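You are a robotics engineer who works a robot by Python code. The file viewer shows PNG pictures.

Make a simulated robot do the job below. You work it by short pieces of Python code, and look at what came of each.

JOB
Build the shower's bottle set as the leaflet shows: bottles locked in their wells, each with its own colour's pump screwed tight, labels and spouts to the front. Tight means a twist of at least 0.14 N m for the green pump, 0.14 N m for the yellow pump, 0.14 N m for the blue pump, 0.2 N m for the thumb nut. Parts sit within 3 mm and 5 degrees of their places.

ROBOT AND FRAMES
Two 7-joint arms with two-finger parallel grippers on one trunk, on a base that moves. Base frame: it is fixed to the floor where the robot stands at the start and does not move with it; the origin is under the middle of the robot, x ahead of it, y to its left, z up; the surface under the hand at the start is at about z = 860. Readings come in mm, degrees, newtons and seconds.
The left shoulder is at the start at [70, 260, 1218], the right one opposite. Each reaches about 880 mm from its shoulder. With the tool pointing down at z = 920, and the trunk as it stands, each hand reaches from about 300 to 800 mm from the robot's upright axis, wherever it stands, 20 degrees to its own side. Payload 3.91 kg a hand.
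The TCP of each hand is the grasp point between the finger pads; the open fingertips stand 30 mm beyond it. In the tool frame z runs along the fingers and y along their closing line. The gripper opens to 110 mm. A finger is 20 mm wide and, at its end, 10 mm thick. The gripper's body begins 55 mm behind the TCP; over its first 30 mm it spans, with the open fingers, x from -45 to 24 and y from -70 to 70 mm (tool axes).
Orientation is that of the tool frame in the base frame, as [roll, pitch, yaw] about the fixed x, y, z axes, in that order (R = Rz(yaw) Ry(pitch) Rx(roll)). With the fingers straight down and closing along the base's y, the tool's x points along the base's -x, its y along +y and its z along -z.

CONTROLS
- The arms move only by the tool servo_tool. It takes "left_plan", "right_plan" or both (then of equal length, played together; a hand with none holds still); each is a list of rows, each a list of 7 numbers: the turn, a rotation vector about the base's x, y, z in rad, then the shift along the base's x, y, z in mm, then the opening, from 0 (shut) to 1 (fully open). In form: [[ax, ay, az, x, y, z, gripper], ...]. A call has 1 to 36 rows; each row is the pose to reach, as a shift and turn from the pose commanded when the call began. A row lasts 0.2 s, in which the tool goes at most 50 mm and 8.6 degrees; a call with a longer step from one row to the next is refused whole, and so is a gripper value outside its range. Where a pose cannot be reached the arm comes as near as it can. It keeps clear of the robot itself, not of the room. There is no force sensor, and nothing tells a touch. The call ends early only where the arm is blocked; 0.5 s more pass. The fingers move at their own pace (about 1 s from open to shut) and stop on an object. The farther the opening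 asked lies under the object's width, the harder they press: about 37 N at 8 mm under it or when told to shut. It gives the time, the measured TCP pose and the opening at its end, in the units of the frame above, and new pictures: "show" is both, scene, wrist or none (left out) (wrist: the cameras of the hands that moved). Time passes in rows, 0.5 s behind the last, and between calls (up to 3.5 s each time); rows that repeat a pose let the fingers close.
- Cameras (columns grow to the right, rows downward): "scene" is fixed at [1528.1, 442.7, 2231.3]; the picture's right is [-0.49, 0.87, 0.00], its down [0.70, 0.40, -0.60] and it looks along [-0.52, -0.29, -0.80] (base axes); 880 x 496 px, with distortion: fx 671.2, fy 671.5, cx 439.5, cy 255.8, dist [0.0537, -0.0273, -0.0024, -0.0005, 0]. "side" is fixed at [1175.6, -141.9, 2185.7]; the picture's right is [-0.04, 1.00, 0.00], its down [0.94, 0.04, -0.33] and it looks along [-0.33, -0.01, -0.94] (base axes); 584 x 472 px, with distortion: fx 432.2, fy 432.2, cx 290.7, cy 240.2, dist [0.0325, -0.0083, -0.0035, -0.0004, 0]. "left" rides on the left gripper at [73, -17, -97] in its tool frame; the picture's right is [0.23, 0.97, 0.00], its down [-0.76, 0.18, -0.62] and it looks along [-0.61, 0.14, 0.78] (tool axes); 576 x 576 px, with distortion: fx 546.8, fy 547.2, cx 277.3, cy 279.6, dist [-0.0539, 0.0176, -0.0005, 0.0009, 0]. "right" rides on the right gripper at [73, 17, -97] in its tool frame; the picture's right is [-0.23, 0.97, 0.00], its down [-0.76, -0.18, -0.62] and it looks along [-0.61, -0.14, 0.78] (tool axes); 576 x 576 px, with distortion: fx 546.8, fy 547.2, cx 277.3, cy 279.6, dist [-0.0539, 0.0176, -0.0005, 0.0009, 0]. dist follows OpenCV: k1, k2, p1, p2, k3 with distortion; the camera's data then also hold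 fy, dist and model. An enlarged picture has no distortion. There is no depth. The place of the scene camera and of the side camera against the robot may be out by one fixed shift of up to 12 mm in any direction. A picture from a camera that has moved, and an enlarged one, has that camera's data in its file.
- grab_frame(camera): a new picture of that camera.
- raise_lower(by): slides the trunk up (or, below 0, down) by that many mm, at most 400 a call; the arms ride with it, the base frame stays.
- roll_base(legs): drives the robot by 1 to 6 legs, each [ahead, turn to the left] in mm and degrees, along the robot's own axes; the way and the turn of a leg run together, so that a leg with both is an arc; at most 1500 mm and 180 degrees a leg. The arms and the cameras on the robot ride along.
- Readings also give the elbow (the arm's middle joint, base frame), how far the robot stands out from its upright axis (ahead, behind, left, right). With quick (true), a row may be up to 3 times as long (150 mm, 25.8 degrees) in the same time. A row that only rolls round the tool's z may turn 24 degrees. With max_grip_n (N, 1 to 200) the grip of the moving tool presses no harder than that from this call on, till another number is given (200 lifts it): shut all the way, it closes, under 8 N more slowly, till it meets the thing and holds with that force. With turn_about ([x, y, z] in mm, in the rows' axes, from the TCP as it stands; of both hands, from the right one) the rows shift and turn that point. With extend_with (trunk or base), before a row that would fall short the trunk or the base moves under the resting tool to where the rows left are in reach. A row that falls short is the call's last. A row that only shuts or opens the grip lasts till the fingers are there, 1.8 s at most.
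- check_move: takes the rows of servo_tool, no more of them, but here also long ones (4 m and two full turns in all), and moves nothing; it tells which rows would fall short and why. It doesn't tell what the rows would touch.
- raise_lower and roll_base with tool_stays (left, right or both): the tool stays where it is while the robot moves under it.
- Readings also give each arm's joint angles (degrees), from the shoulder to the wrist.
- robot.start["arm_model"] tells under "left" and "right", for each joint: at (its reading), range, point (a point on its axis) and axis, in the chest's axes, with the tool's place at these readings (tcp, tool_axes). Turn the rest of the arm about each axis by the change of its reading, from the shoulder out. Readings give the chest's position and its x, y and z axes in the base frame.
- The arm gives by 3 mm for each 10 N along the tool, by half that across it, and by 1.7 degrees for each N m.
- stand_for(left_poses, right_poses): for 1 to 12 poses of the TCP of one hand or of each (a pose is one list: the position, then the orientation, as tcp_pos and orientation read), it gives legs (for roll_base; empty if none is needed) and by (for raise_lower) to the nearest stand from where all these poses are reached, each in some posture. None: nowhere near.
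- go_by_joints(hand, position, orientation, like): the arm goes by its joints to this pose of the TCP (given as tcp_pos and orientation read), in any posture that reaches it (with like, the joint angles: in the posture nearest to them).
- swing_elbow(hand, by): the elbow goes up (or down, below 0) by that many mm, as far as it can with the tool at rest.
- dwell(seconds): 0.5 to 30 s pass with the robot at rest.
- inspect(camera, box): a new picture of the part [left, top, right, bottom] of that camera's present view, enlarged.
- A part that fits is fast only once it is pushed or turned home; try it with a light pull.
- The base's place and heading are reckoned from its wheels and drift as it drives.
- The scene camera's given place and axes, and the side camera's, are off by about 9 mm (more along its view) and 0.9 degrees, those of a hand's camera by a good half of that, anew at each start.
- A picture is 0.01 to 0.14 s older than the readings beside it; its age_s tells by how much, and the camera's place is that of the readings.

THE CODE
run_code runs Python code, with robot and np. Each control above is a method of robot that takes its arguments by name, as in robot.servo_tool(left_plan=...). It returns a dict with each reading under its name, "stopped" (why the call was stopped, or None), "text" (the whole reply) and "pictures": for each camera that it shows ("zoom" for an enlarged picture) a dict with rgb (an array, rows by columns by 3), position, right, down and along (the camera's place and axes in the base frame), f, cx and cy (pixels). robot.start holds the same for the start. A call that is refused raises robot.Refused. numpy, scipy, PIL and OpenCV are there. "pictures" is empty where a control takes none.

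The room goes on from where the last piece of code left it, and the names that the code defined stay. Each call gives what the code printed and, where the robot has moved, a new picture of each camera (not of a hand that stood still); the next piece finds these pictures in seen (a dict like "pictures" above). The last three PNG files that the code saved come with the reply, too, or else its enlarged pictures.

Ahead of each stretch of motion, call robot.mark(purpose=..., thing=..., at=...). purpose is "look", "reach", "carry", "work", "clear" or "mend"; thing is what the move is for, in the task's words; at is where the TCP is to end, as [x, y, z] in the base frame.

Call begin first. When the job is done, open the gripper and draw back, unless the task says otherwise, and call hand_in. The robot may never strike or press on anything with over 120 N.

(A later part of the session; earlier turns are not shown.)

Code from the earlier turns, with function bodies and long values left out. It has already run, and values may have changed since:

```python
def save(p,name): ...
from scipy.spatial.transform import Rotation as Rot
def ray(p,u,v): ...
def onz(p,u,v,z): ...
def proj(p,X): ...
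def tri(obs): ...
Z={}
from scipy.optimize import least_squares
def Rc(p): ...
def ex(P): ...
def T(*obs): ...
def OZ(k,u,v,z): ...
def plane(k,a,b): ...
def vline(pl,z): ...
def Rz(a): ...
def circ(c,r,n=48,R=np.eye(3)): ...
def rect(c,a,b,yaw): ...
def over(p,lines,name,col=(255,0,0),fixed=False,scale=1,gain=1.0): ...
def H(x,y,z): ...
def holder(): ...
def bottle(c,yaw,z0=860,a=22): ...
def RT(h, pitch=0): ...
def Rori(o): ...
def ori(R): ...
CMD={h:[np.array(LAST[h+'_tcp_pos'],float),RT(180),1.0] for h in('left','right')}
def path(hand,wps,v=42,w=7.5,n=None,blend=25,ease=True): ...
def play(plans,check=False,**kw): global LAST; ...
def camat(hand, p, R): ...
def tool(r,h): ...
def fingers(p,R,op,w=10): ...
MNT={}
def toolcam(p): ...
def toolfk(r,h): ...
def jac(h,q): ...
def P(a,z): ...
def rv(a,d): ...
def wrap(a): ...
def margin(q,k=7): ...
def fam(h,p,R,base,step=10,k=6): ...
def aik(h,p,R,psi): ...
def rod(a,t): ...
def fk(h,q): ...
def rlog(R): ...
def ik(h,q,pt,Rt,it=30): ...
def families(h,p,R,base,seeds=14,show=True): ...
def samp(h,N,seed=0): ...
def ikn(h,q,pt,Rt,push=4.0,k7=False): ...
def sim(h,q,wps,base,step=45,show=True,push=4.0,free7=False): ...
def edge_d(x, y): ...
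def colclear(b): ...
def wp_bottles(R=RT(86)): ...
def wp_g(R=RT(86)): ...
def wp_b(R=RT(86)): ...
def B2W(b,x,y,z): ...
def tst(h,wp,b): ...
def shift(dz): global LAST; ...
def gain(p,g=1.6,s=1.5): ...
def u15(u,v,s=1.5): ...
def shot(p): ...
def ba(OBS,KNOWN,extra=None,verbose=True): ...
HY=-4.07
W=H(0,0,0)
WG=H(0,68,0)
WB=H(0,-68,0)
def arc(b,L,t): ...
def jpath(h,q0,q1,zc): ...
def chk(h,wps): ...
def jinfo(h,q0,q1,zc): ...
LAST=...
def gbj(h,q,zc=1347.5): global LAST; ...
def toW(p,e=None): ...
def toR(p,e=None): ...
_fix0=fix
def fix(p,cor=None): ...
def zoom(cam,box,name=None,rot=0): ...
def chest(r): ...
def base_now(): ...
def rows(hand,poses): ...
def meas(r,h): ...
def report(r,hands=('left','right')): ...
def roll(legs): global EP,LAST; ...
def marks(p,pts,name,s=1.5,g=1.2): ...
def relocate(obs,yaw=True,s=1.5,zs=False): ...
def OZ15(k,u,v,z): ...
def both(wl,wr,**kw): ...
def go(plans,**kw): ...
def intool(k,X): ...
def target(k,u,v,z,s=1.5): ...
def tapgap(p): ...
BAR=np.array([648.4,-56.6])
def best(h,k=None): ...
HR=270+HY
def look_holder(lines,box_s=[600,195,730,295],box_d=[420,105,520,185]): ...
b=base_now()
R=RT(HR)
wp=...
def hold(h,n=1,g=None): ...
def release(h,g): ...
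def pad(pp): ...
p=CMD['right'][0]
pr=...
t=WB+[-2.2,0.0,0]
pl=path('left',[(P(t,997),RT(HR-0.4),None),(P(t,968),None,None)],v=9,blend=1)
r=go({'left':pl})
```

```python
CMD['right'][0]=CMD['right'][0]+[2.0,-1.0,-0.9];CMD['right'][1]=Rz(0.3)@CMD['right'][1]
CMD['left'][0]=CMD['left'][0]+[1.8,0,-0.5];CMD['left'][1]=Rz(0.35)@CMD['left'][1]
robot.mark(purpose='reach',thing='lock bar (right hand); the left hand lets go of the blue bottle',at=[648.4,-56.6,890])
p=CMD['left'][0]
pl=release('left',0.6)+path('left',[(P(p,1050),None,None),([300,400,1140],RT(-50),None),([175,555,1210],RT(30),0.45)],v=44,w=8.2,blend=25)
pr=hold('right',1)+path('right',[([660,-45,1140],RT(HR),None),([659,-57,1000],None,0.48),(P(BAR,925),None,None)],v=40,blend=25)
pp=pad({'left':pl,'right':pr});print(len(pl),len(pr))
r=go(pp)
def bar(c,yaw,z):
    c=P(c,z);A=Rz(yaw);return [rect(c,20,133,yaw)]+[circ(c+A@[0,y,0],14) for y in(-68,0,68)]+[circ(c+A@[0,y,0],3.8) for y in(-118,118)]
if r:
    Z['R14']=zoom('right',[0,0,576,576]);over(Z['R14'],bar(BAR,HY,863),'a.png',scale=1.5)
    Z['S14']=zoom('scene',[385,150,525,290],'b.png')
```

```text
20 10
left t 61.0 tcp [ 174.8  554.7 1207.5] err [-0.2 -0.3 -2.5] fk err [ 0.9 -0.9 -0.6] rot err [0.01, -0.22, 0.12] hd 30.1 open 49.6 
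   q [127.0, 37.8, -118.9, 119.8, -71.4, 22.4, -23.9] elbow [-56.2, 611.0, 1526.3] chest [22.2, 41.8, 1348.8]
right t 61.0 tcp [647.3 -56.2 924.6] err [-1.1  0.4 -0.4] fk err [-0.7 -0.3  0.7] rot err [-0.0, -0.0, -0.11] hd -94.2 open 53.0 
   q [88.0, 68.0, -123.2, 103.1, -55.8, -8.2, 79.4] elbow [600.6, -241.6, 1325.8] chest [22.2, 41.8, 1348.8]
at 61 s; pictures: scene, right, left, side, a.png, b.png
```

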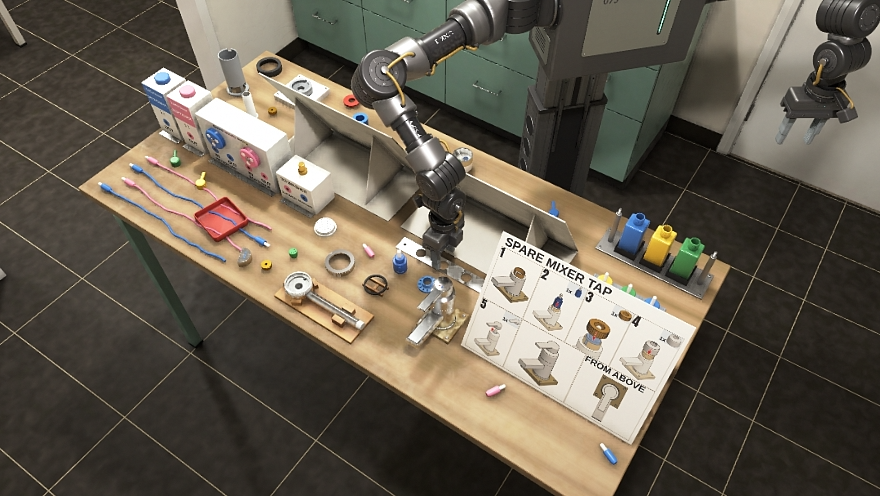

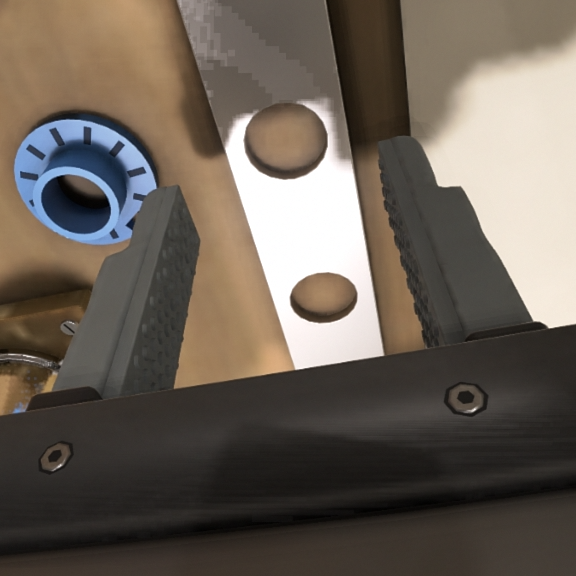

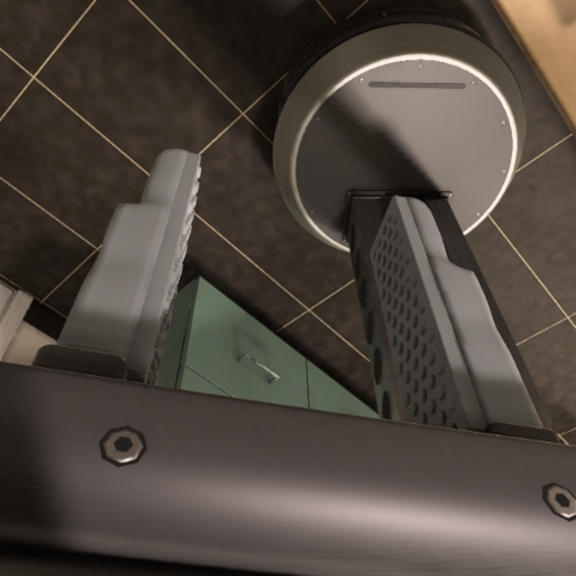

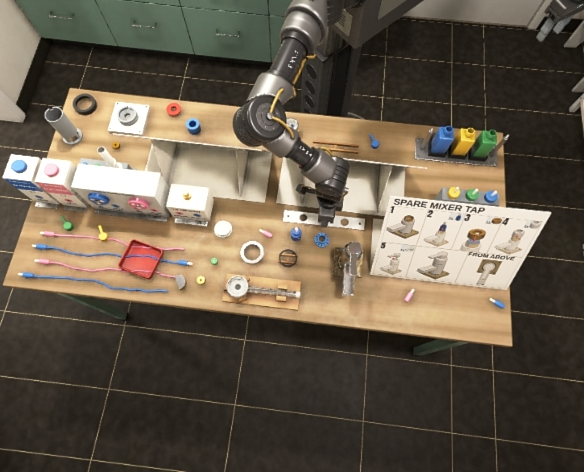

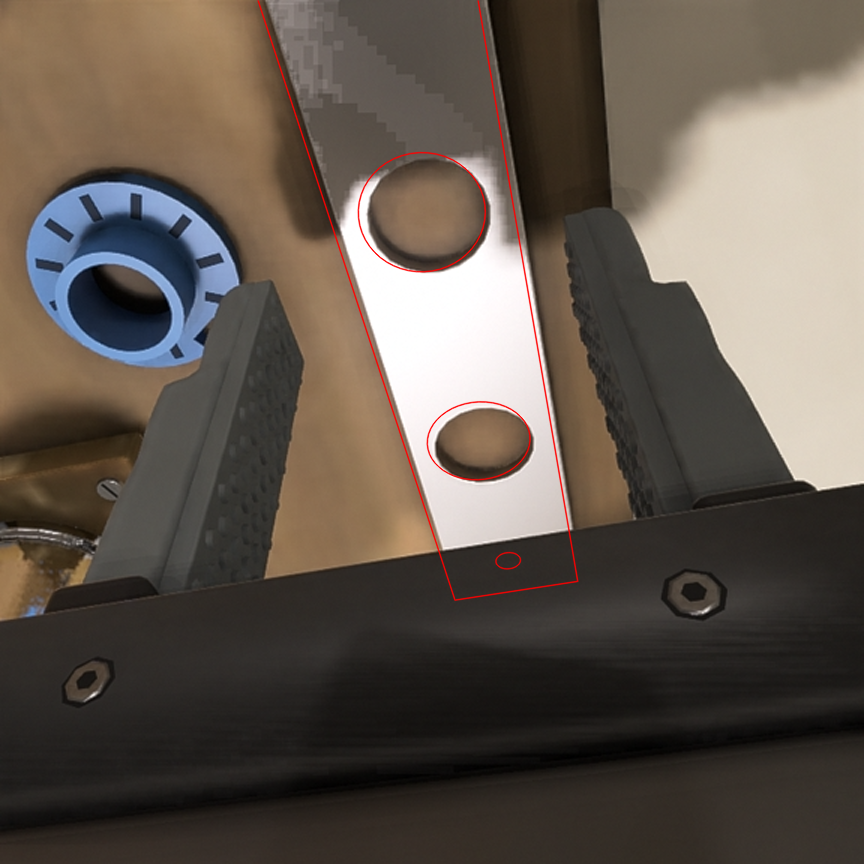

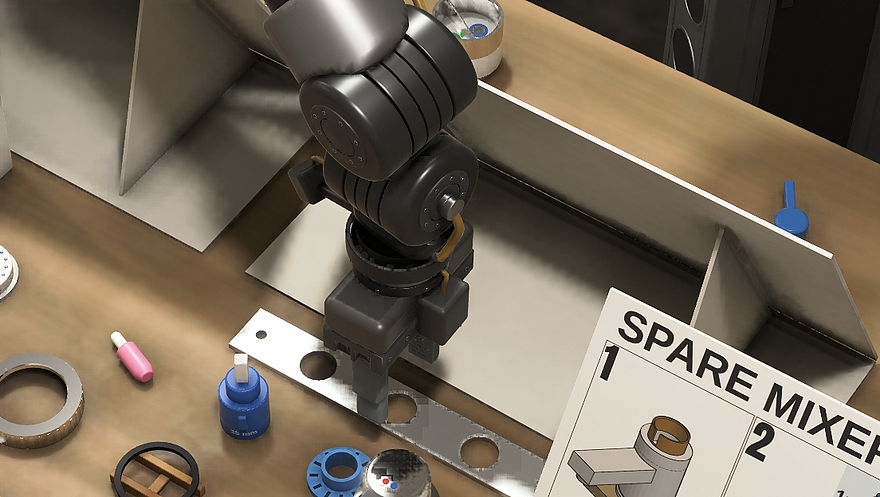

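```python
from scipy.ndimage import map_coordinates,gaussian_filter
def efit(views,model,x0,search=(10,5,3),mask=None,sig=1.0,prior=None,name=None,sc=1.5,g=1.4,thr=2.0):
    """views: list of pictures; model(x,q)->list of Nx3 point arrays (dense); fits x to image edges"""
    x=np.array(x0,float);Q=[fix(p) if 'fixed' not in p else p for p in views];IM=[gaussian_filter(255*(p['rgb']/255.)**(1/1.5),(sig,sig,0)) for p in views]
    for L in search:
        D=[]
        for vi,(q,im) in enumerate(zip(Q,IM)):
            cs=[np.atleast_2d(proj(q,c)) for c in model(x,q)];uv=np.vstack(cs);t=np.vstack([np.gradient(c,axis=0) for c in cs]);n=np.stack([-t[:,1],t[:,0]],1);n/=np.linalg.norm(n,axis=1)[:,None]+1e-9
            s=np.arange(-L-1,L+1.01,.5);pts=uv[:,None]+n[:,None]*s[None,:,None]
            pr=np.stack([map_coordinates(im[...,c],[pts[...,1],pts[...,0]],order=1,mode='nearest') for c in range(3)],-1)
            gr=np.linalg.norm(pr[:,2:]-pr[:,:-2],axis=-1);s=s[1:-1];gw=gr*np.exp(-(s/(1.3*L))**2);i=np.clip(gw.argmax(1),1,len(s)-2);a=np.arange(len(i))
            g0,g1,g2=gr[a,i-1],gr[a,i],gr[a,i+1];off=s[i]+.25*np.clip((g0-g2)/(g0-2*g1+g2-1e-9),-1,1)
            ok=(g1>thr)&(uv[:,0]>2)&(uv[:,1]>2)&(uv[:,0]<im.shape[1]-3)&(uv[:,1]<im.shape[0]-3)
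            if mask: ok&=mask(uv,vi)
            D.append((uv+n*off[:,None],n,ok))
        def f(x):
            r=[((np.vstack([np.atleast_2d(proj(q,c)) for c in model(x,q)])-tg)*n).sum(1)[ok] for q,(tg,n,ok) in zip(Q,D)]
            return np.concatenate(r+([np.array(prior(x))] if prior else []))
        sol=least_squares(f,x,loss='cauchy',f_scale=0.8);x=sol.x
    r=f(x);print('fit',np.round(x,2).tolist(),'n',len(r),'med',round(float(np.median(abs(r))),2))
    if name:
        for p,q,nm in zip(views,Q,name if isinstance(name,list) else [name]): over(q,model(x,q),nm,fixed=True,scale=sc,gain=g)
    return x
def seg(a,b,n=30): return np.linspace(a,b,n)
def toolview(p):
    """the picture with its camera placed in the tool frame"""
    t,M=MNT[p['cam']];q=dict(p);q.pop('ep',None);q['position']=t;q['right'],q['down'],q['along']=M.T;q=_fix0(q);q['fixed']=True;return q
def mbar(x,q):
    c=np.array([x[0],x[1],x[2]]);A=Rz(x[3])
    return [circ(c+A@[y,0,0],x[4],60) for y in(0,-68)]+[seg(c+A@[45,s*x[5],0],c+A@[-100,s*x[5],0],50) for s in(-1,1)]
xb=efit([toolview(Z['R14'])],mbar,[0,1,62,0,13.3,20],name='a.png')
print('bar top z in world',CMD['right'][0][2]-xb[2],best('right','R14'))
```

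```text
fit [0.8, 1.3, 61.24, -0.02, 13.3, 19.82] n 219 med 0.23
bar top z in world 863.7564792311834 [647.7 -56.2 925.4]
at 61 s; pictures: a.png
```

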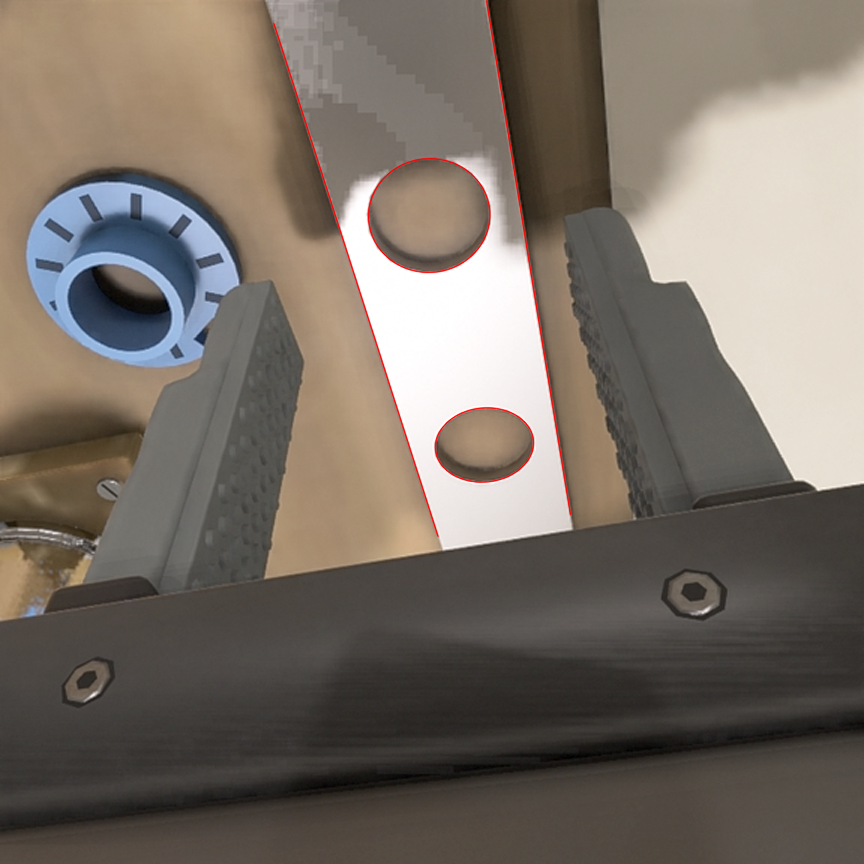

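```python
Z['R15']=zoom('right',[270,245,380,355]);q=toolview(Z['R15'])
over(q,[circ([xb[0]-68,xb[1],xb[2]+d],13.3)[15:34] for d in(0,4)],'a.png',fixed=True,scale=1.5)
save(gain(Z['R15'],1.0),'b.png')
```

```text
at 61 s; pictures: a.png, b.png
```

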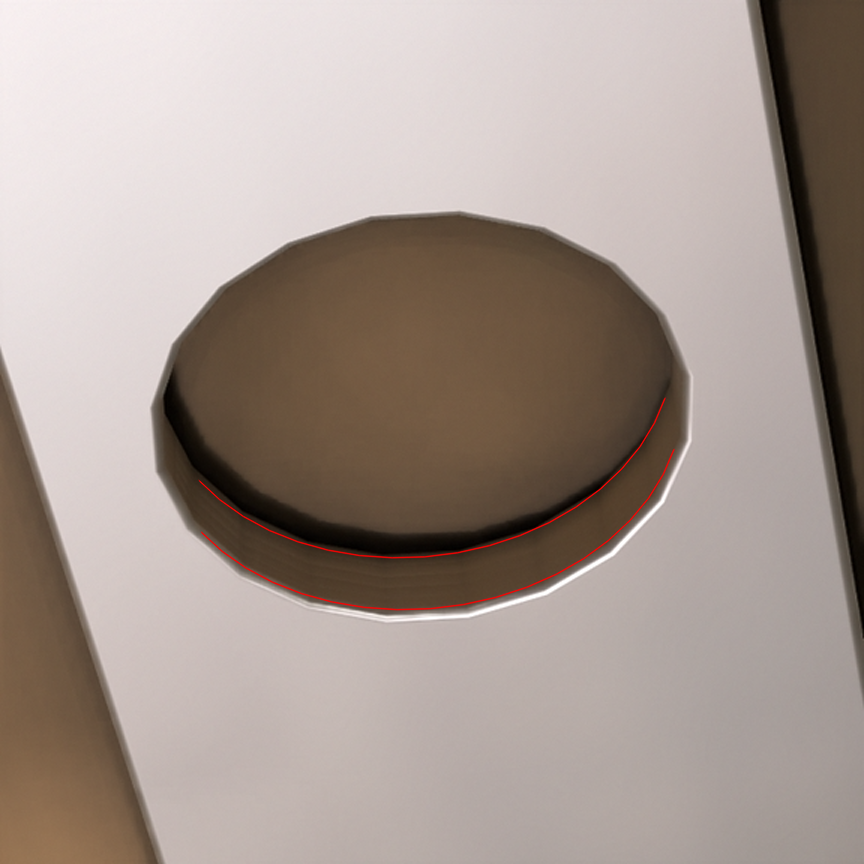

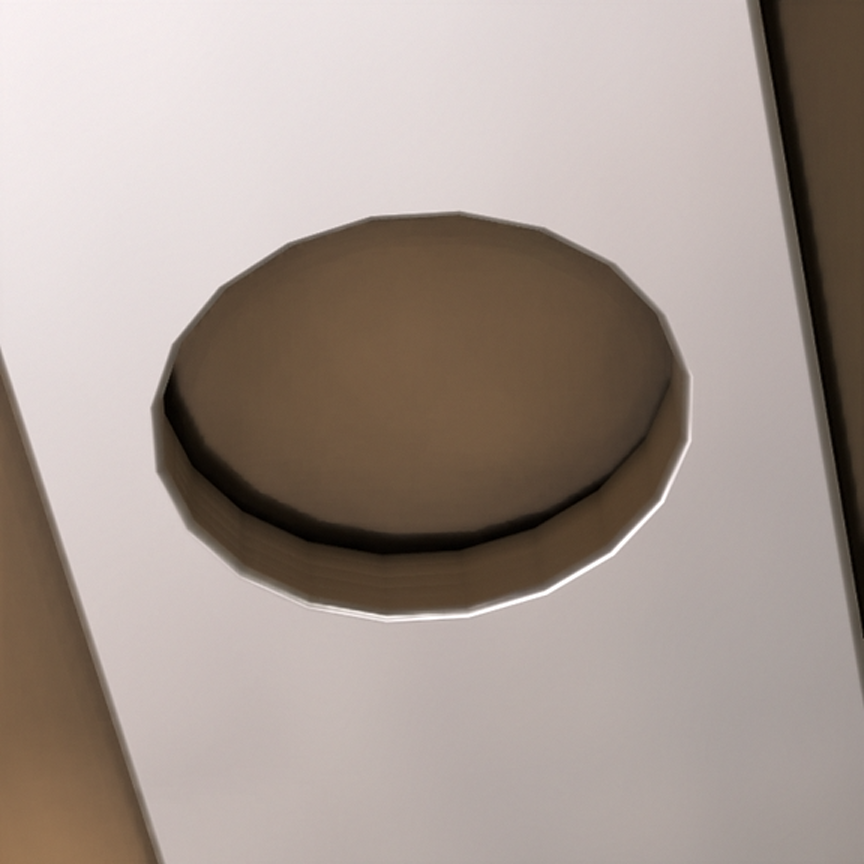

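```python
t=CMD['right'][0]+CMD['right'][1]@[xb[0],xb[1],35.2]
pr=path('right',[(t+[0,0,12],None,0.44),(t,None,None)],v=12,blend=4)
pr.append((pr[-1][0],pr[-1][1],0.0))
r=go({'right':pr},max_grip_n=30)
Z['R16']=zoom('right',[0,0,576,576])
xb2=efit([toolview(Z['R16'])],lambda x,q:mbar(list(x)+[13.3,19.9],q)[:1]+[seg([x[0]+45,x[1]+s*19.9,x[2]],[x[0]+15,x[1]+s*19.9,x[2]]) for s in(-1,1)],[0,0,26,0],name='a.png',prior=lambda x:[x[3]*10])
```

```text
right t 62.9 tcp [646.7 -56.9 890.5] err [-0.3  0.4  0.7] fk err [0.4 0.7 1.2] rot err [-0.1, 0.01, -0.11] hd -94.2 open 39.6 
   q [82.4, 65.6, -123.3, 99.0, -50.5, -8.9, 77.7] elbow [606.0, -225.8, 1309.6] chest [21.8, 41.8, 1348.8]
fit [0.17, 0.01, 25.8, 0.0] n 122 med 0.32
at 63 s; pictures: scene, right, side, a.png
```

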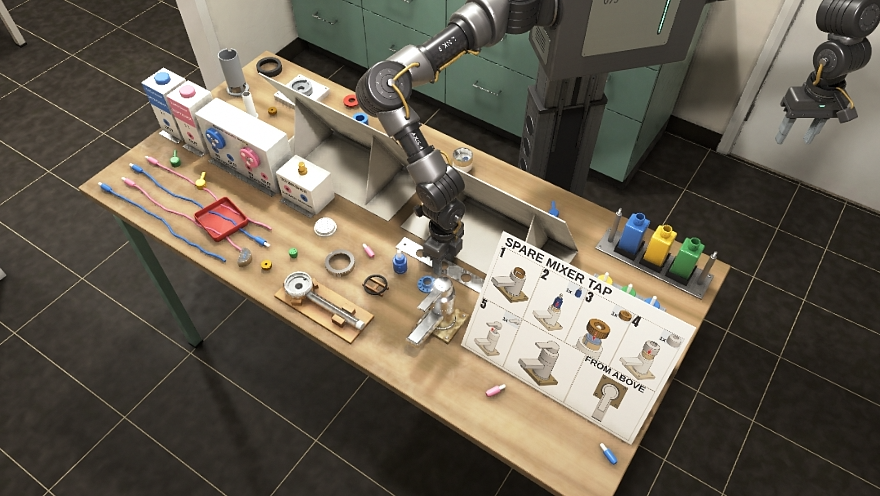

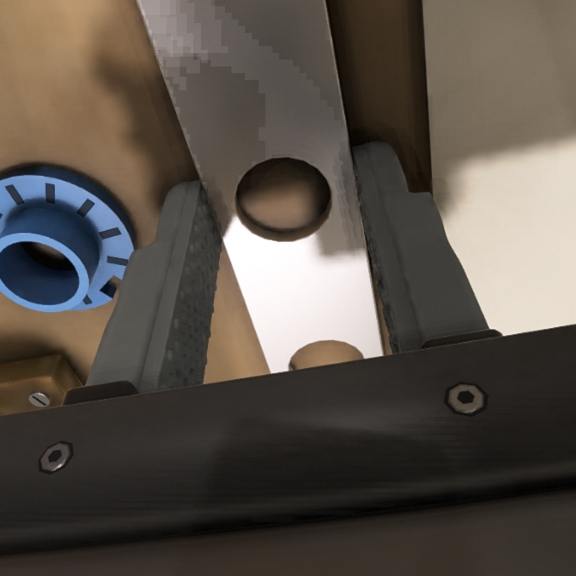

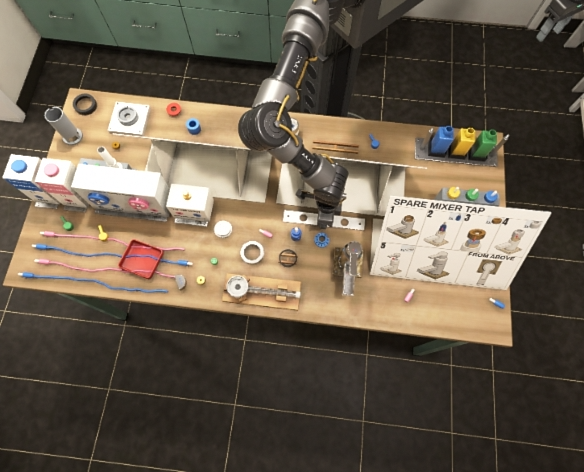

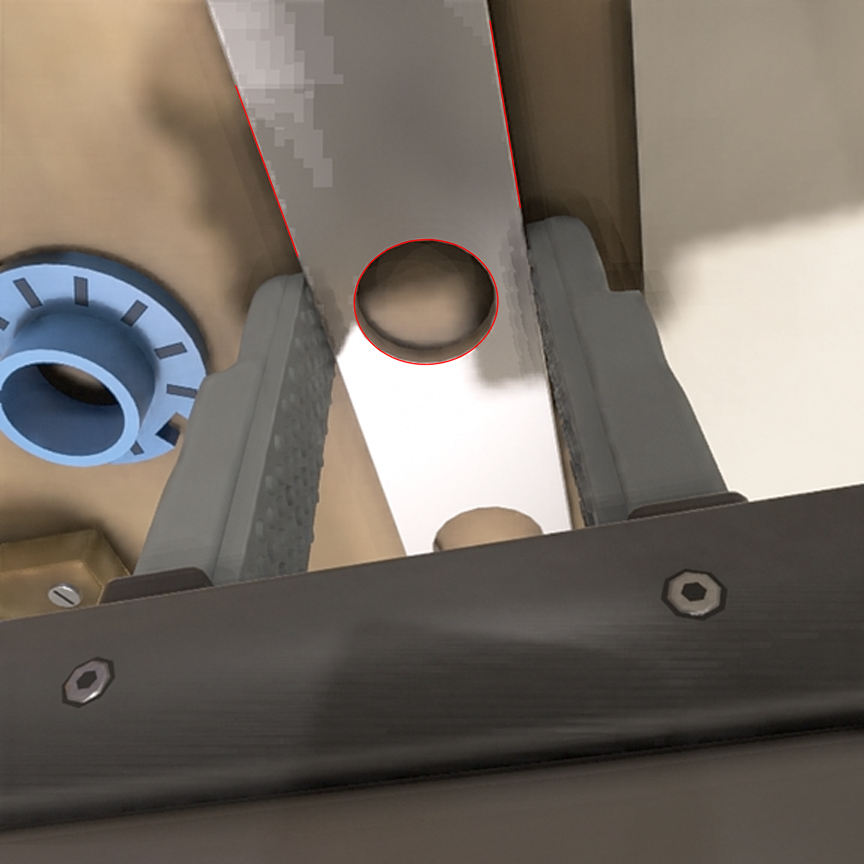

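```python
robot.mark(purpose='carry',thing='lock bar onto the posts',at=[float(W[0]),float(W[1]),1003])
p=CMD['right'][0]
pr=path('right',[(P(p,925),None,None),([658,-57,985],None,None),([657,-50,1130],None,None),([648,-25,1182],None,None),([530,190,1188],None,None),([400,370,1110],None,None),(P(W,1075),None,None),(P(W,1029),None,None)],v=40,blend=18)
print(len(pr),[(p-[0,0,31]).round().tolist() for p,_,_ in pr])
r=go({'right':pr})
if r:
    look_holder(bar(W,HY,1029-25.8));Z['R17']=zoom('right',[0,0,576,576]);over(Z['R17'],bar(W,HY,1029-25.8)+[circ(P(w,991.4),11.5) for w in(WB,W,WG)],'c.png',gain=1.2,scale=1.5)
```

```text
24 [[647.0, -57.0, 872.0], [650.0, -57.0, 907.0], [656.0, -57.0, 945.0], [658.0, -56.0, 984.0], [658.0, -54.0, 1023.0], [657.0, -52.0, 1062.0], [656.0, -48.0, 1100.0], [651.0, -33.0, 1135.0], [638.0, -7.0, 1152.0], [619.0, 28.0, 1152.0], [600.0, 62.0, 1153.0], [582.0, 96.0, 1154.0], [563.0, 130.0, 1155.0], [544.0, 164.0, 1156.0], [525.0, 197.0, 1153.0], [503.0, 227.0, 1141.0], [482.0, 256.0, 1128.0], [461.0, 286.0, 1115.0], [439.0, 316.0, 1102.0], [418.0, 346.0, 1090.0], [397.0, 373.0, 1073.0], [379.0, 391.0, 1045.0], [376.0, 394.0, 1011.0], [376.0, 394.0, 998.0]]
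right t 68.2 tcp [ 375.1  396.4 1027.8] err [-1.2  2.3 -1.2] fk err [-0.2  1.1 -0.1] rot err [-0.1, 0.01, -0.11] hd -94.2 open 39.3 
   q [98.9, -6.7, -117.6, 84.3, -62.3, 11.6, 138.3] elbow [471.3, 202.9, 1392.7] chest [21.5, 42.1, 1351.1]
at 68 s; pictures: scene, right, side, a.png, b.png, c.png
```

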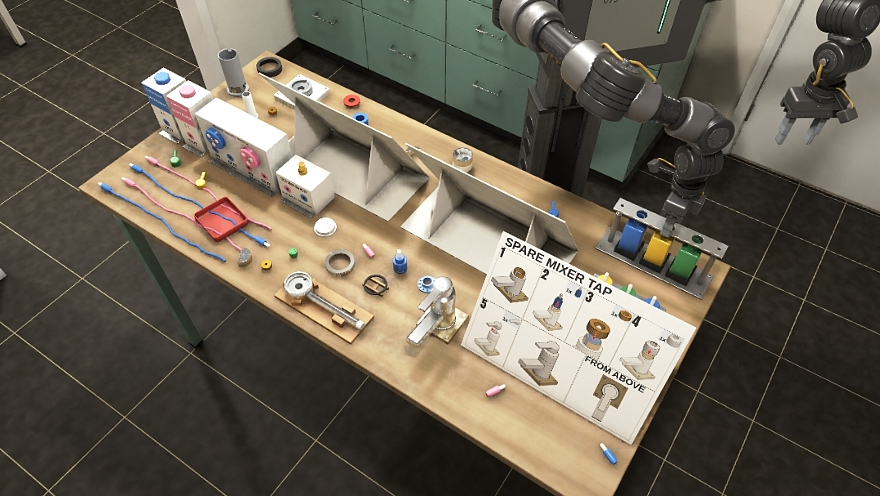

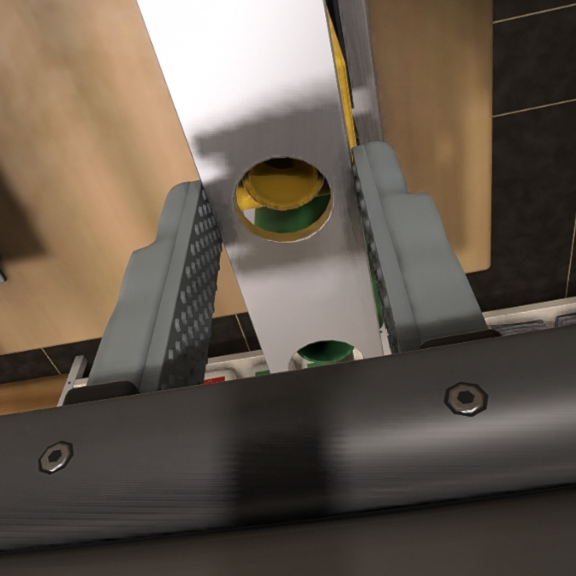

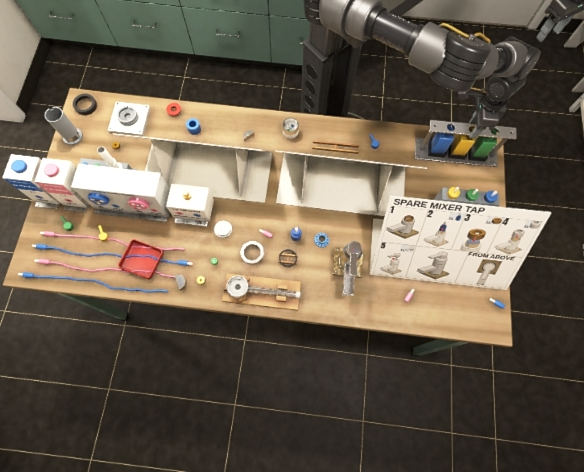

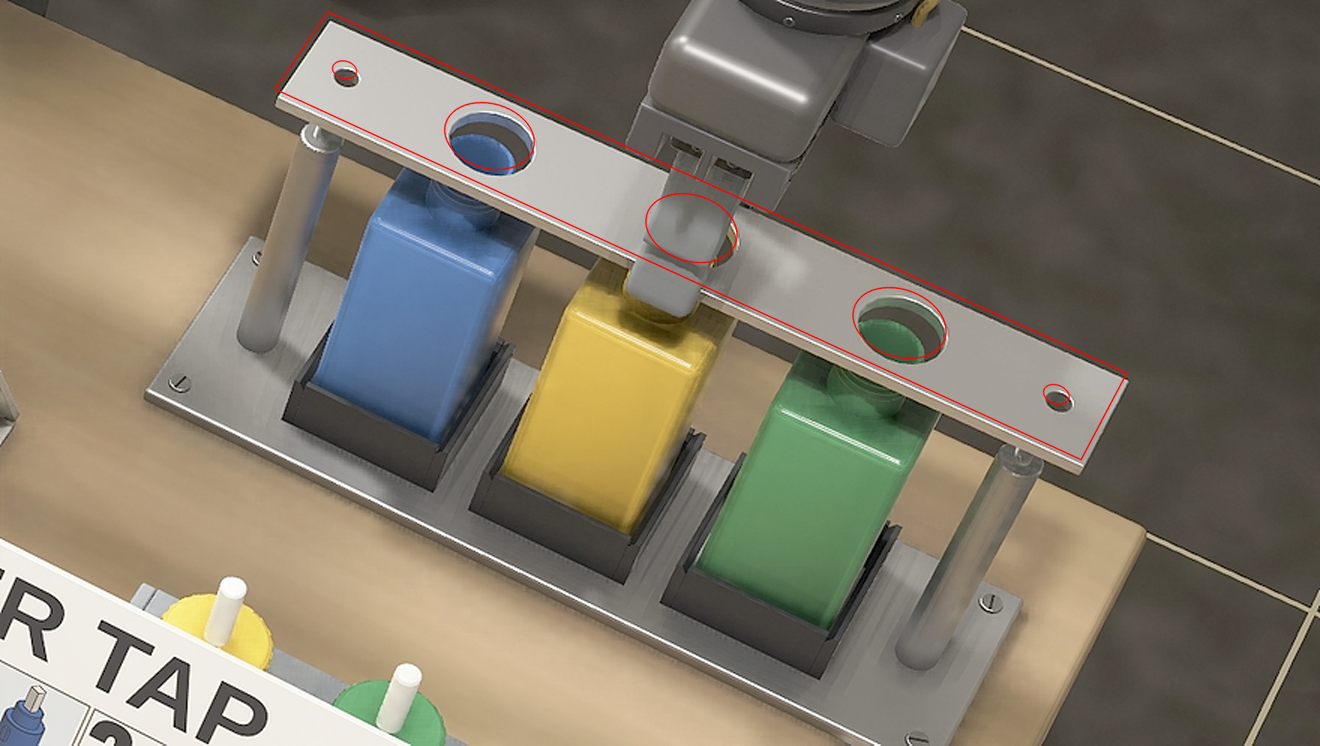

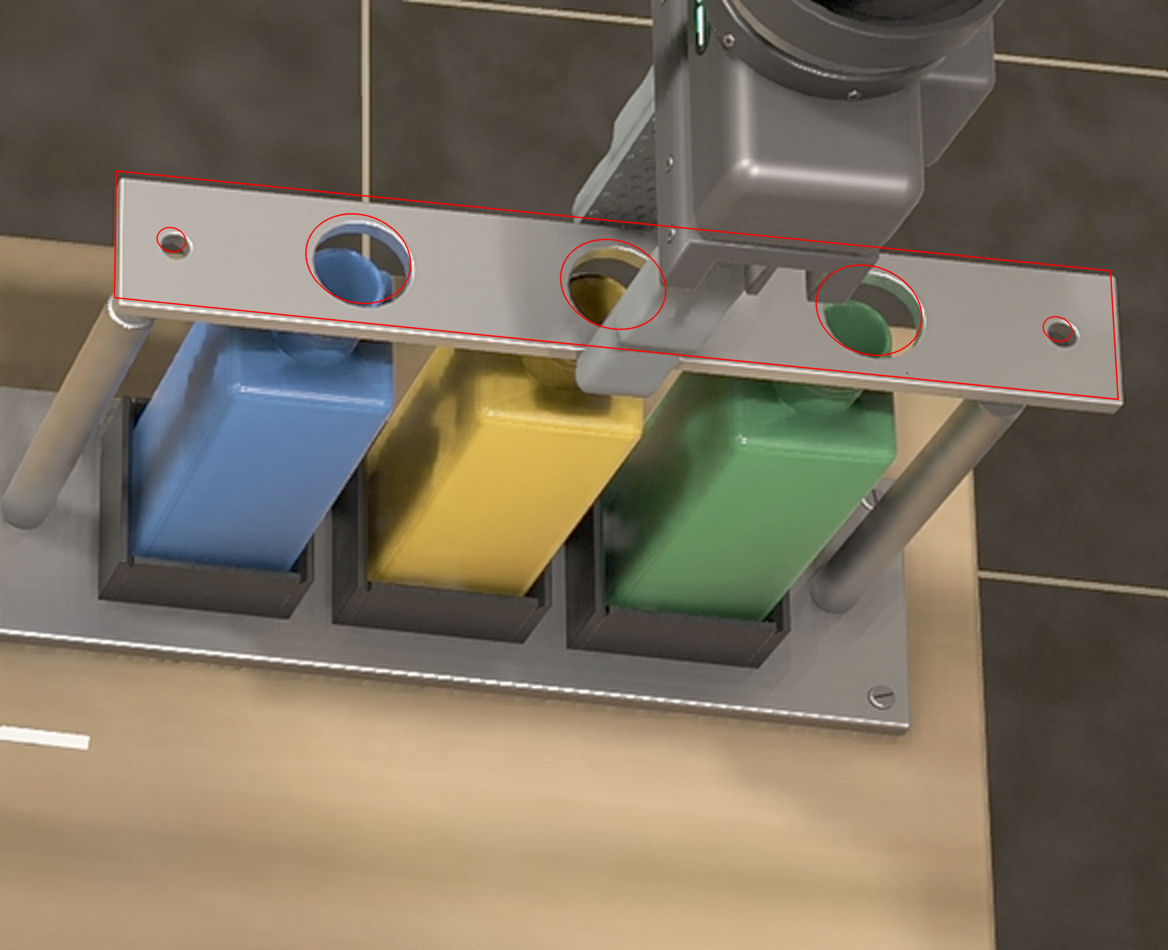

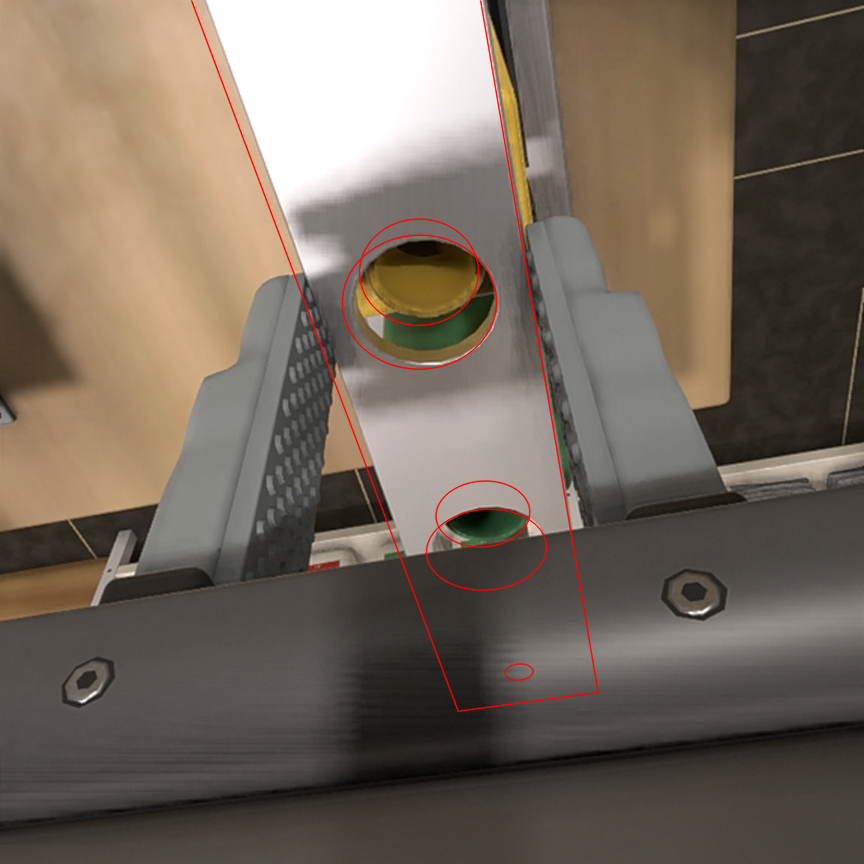

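```python
def T2(s,d): return T(('Sx',*u15(*s)),('Dx',*u15(*d,2)))
hR=T2((346,76),(176,245));hL=T2((1059,401),(1062,334));sR=T2((331,102),(151,272));sL=T2((1037,427),(1028,361))
print(hR,hL,sR,sL,hR[0]-sR[0],hL[0]-sL[0])
def mbarw(x,q):
    c=np.array(x[:3]);A=Rz(x[3])@Rot.from_euler('x',x[4],degrees=True).as_matrix()
    return [circ(c+A@[0,y,0],x[5],40) for y in(-68,68)]+[circ(c+A@[0,y,0],x[6],24) for y in(-118,118)]+[seg(c+A@[s*19.8,a,0],c+A@[s*19.8,b,0]) for s in(-1,1) for a,b in((-130,-50),(70,130))]+[seg(c+A@[-18,s*x[7],0],c+A@[18,s*x[7],0]) for s in(-1,1)]
xw=efit([Z['Sx'],Z['Dx']],mbarw,[*(hR[0]+hL[0])/2,HY,0,13.2,4,133],search=(3,2),name=['a.png','b.png'])
```

```text
(array([ 369.2,  277.9, 1002.3]), [0.2, 0.2]) (array([ 385.6,  513.5, 1001.9]), [0.1, 0.1]) (array([368.1, 275.8, 987.4]), [0.3, 0.3]) (array([384.6, 511.7, 986.7]), [0.3, 0.3]) [ 1.1  2.1 14.9] [ 1.   1.8 15.2]
fit [377.36, 395.72, 1001.42, -4.21, 0.28, 13.11, 3.8, 132.99] n 618 med 0.22
at 68 s; pictures: a.png, b.png
```

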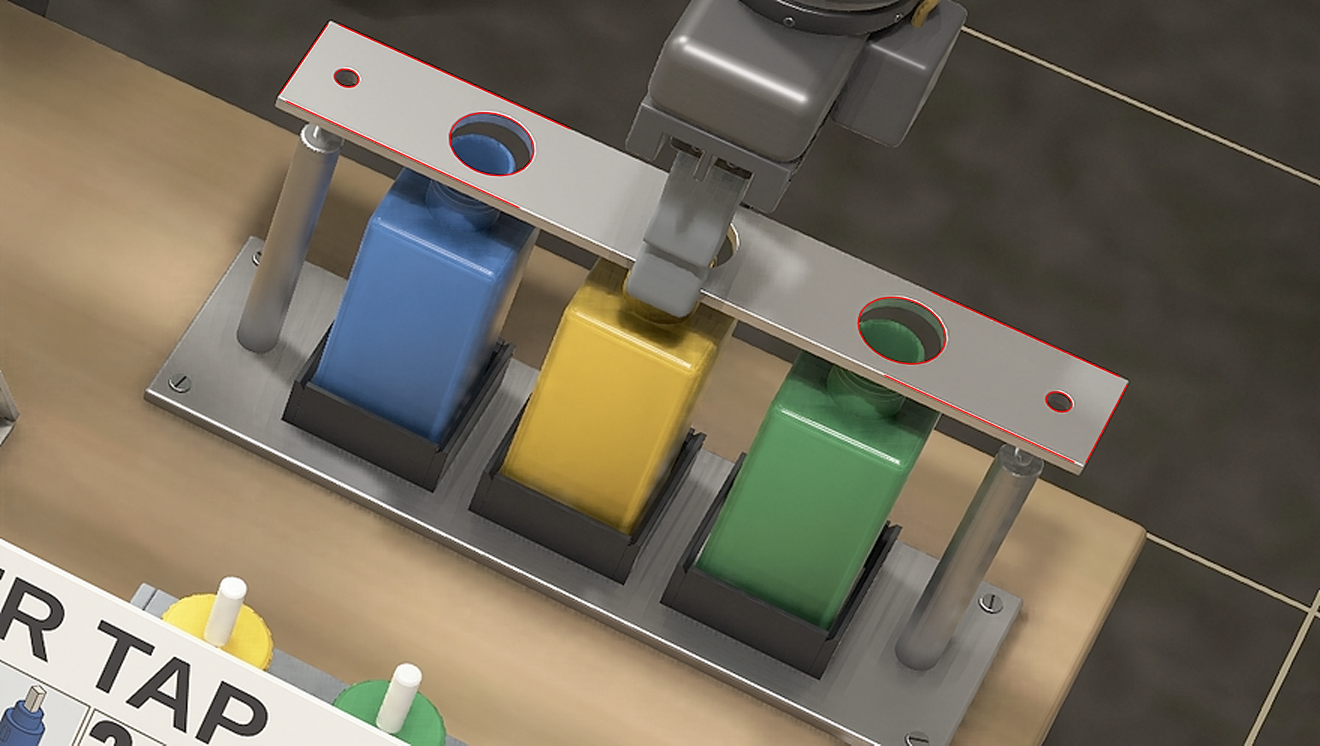

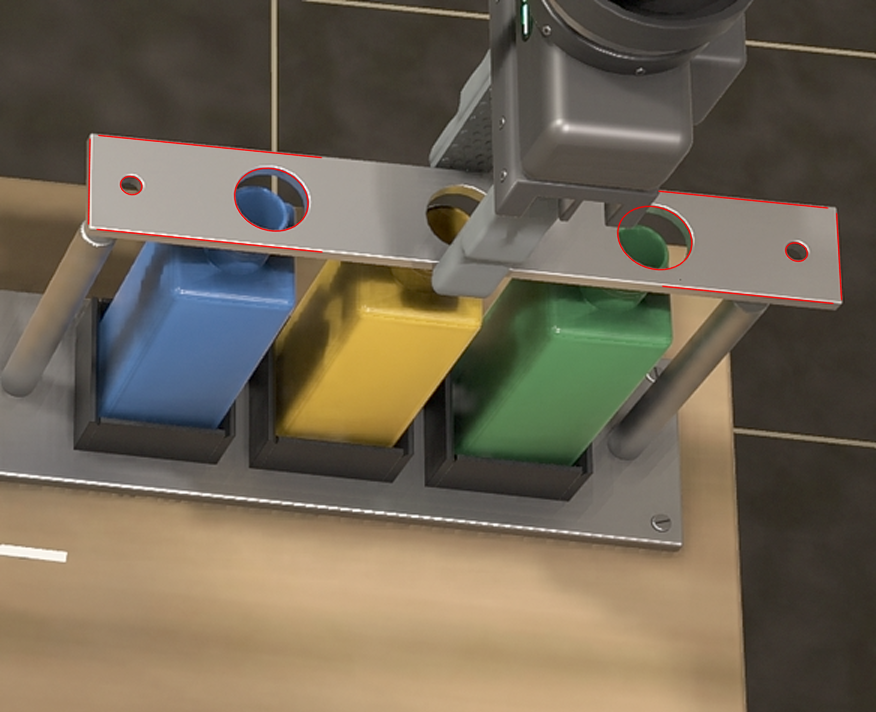

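```python
p=CMD['right'][0]+[-1.05,-1.8,0]
pr=path('right',[(p-[0,0,2],Rz(0.05)@CMD['right'][1],None),(p-[0,0,13.5],None,None)],v=4.5,blend=0.5)
r=go({'right':pr})
Z['Sx']=zoom('scene',[600,195,730,295]);Z['Dx']=zoom('side',[420,105,520,185])
xw=efit([Z['Sx'],Z['Dx']],mbarw,[W[0],W[1],988.3,HY,0,13.2,4,133],search=(4,2),name=['a.png','b.png'])
```

```text
right t 69.4 tcp [ 375.7  393.4 1014.3] err [ 0.4  1.1 -1.2] fk err [ 0.1  0.3 -0.1] rot err [-0.1, 0.01, -0.26] hd -94.3 open 39.3 
   q [97.4, -6.7, -118.2, 84.1, -61.8, 10.3, 138.1] elbow [471.2, 204.5, 1382.3] chest [21.4, 42.2, 1351.0]
fit [376.87, 393.13, 988.2, -4.22, 0.2, 13.17, 3.83, 132.98] n 618 med 0.2
at 69 s; pictures: scene, right, side, a.png, b.png
```

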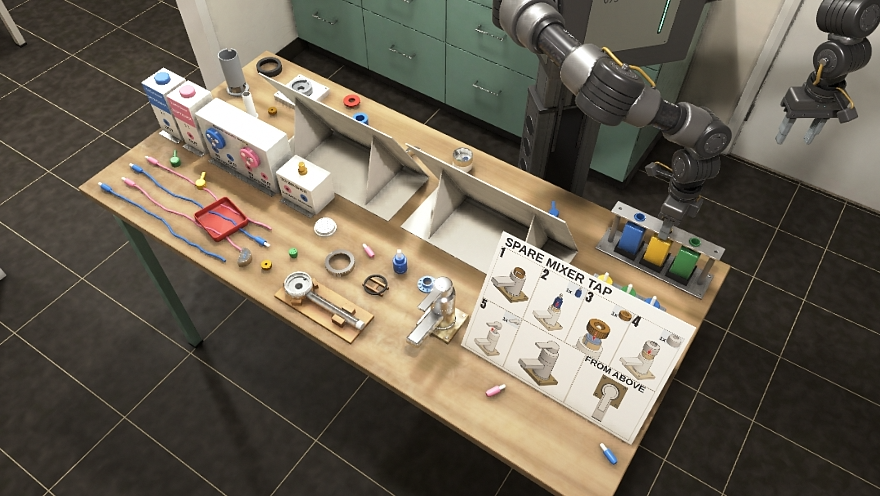

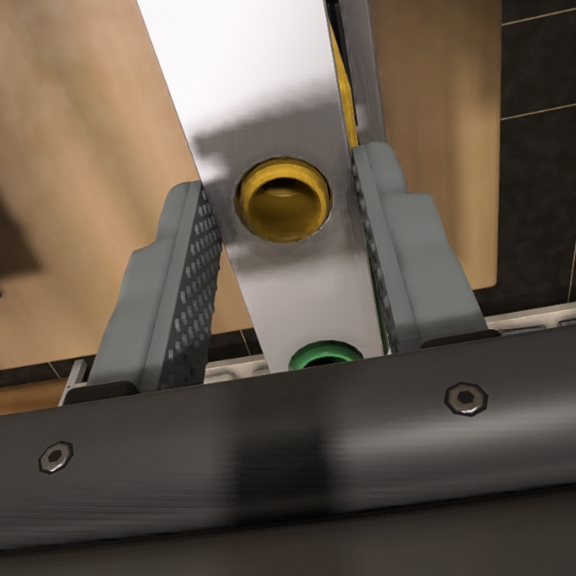

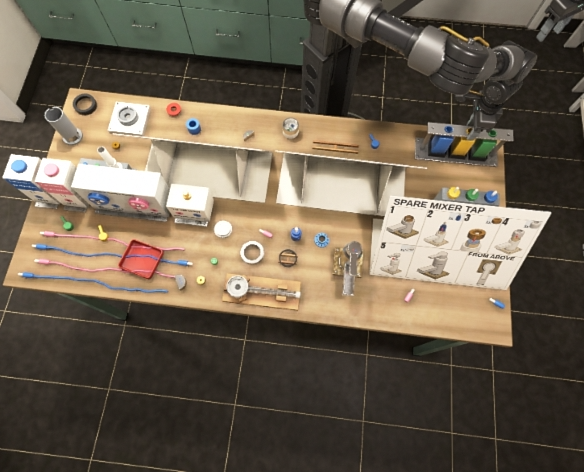

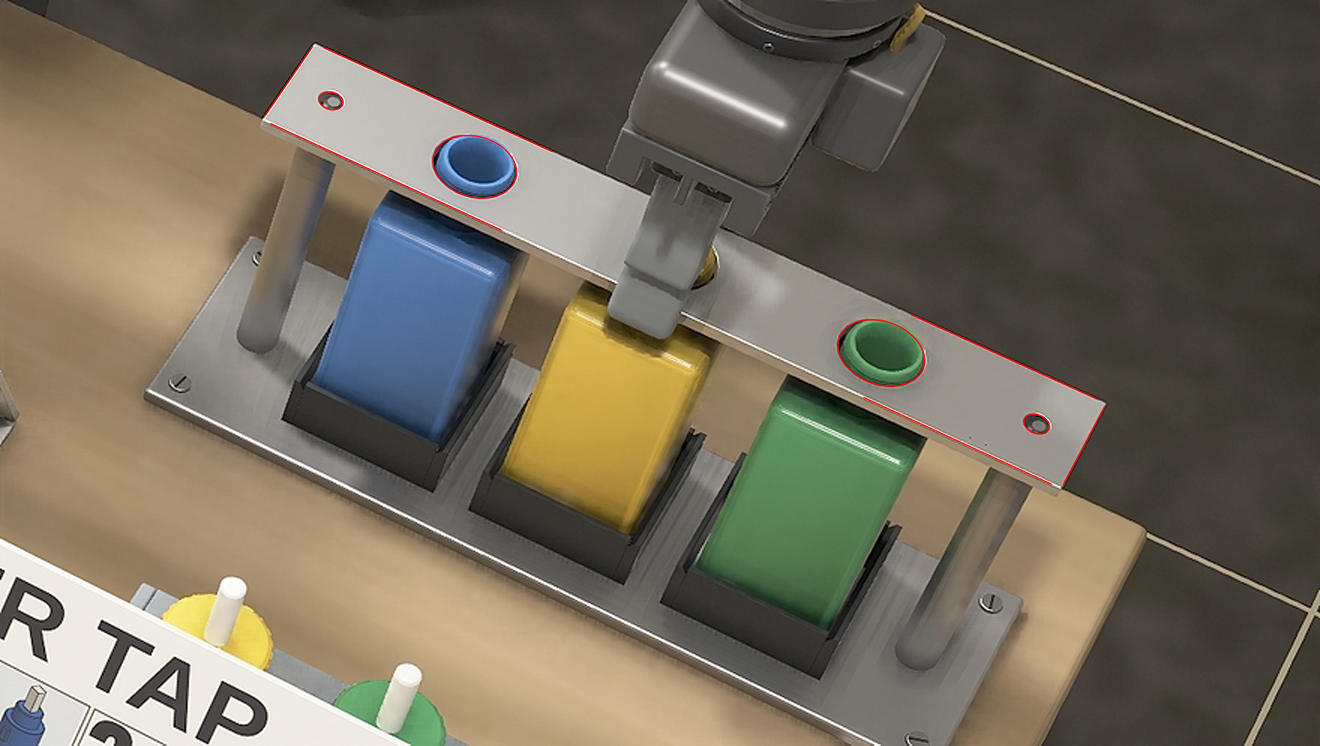

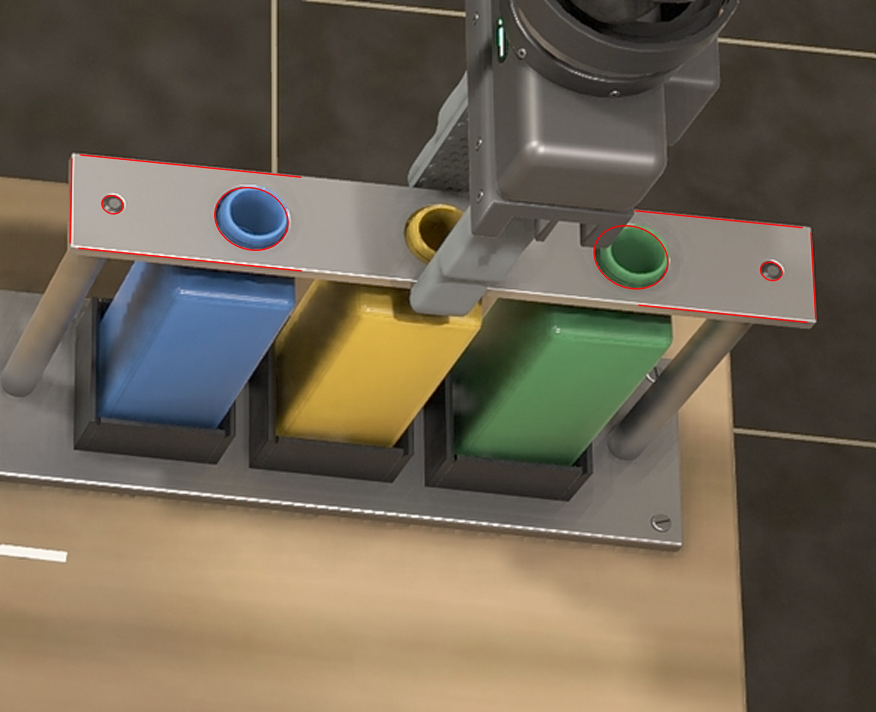

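```python
p=CMD['right'][0]+[-0.3,0.5,-12.3]
r=go({'right':path('right',[(p,None,None)],v=5)})
Z['Sx']=zoom('scene',[600,195,730,295]);Z['Dx']=zoom('side',[420,105,520,185])
xw=efit([Z['Sx'],Z['Dx']],mbarw,[W[0],W[1],977,HY,0,13.2,4,133],search=(4,2),name=['a.png','b.png'])
```

```text
right t 70.7 tcp [ 374.6  393.8 1002.5] err [-0.4  1.  -0.7] fk err [ 0.  -0.4 -0.6] rot err [-0.1, 0.01, -0.16] hd -94.2 open 39.3 
   q [95.9, -7.0, -118.8, 83.2, -61.4, 9.2, 137.7] elbow [472.1, 203.3, 1370.3] chest [21.4, 42.3, 1351.0]
fit [375.68, 393.1, 975.62, -4.26, 0.23, 13.37, 2.83, 132.99] n 603 med 0.31
at 71 s; pictures: scene, right, side, a.png, b.png
```

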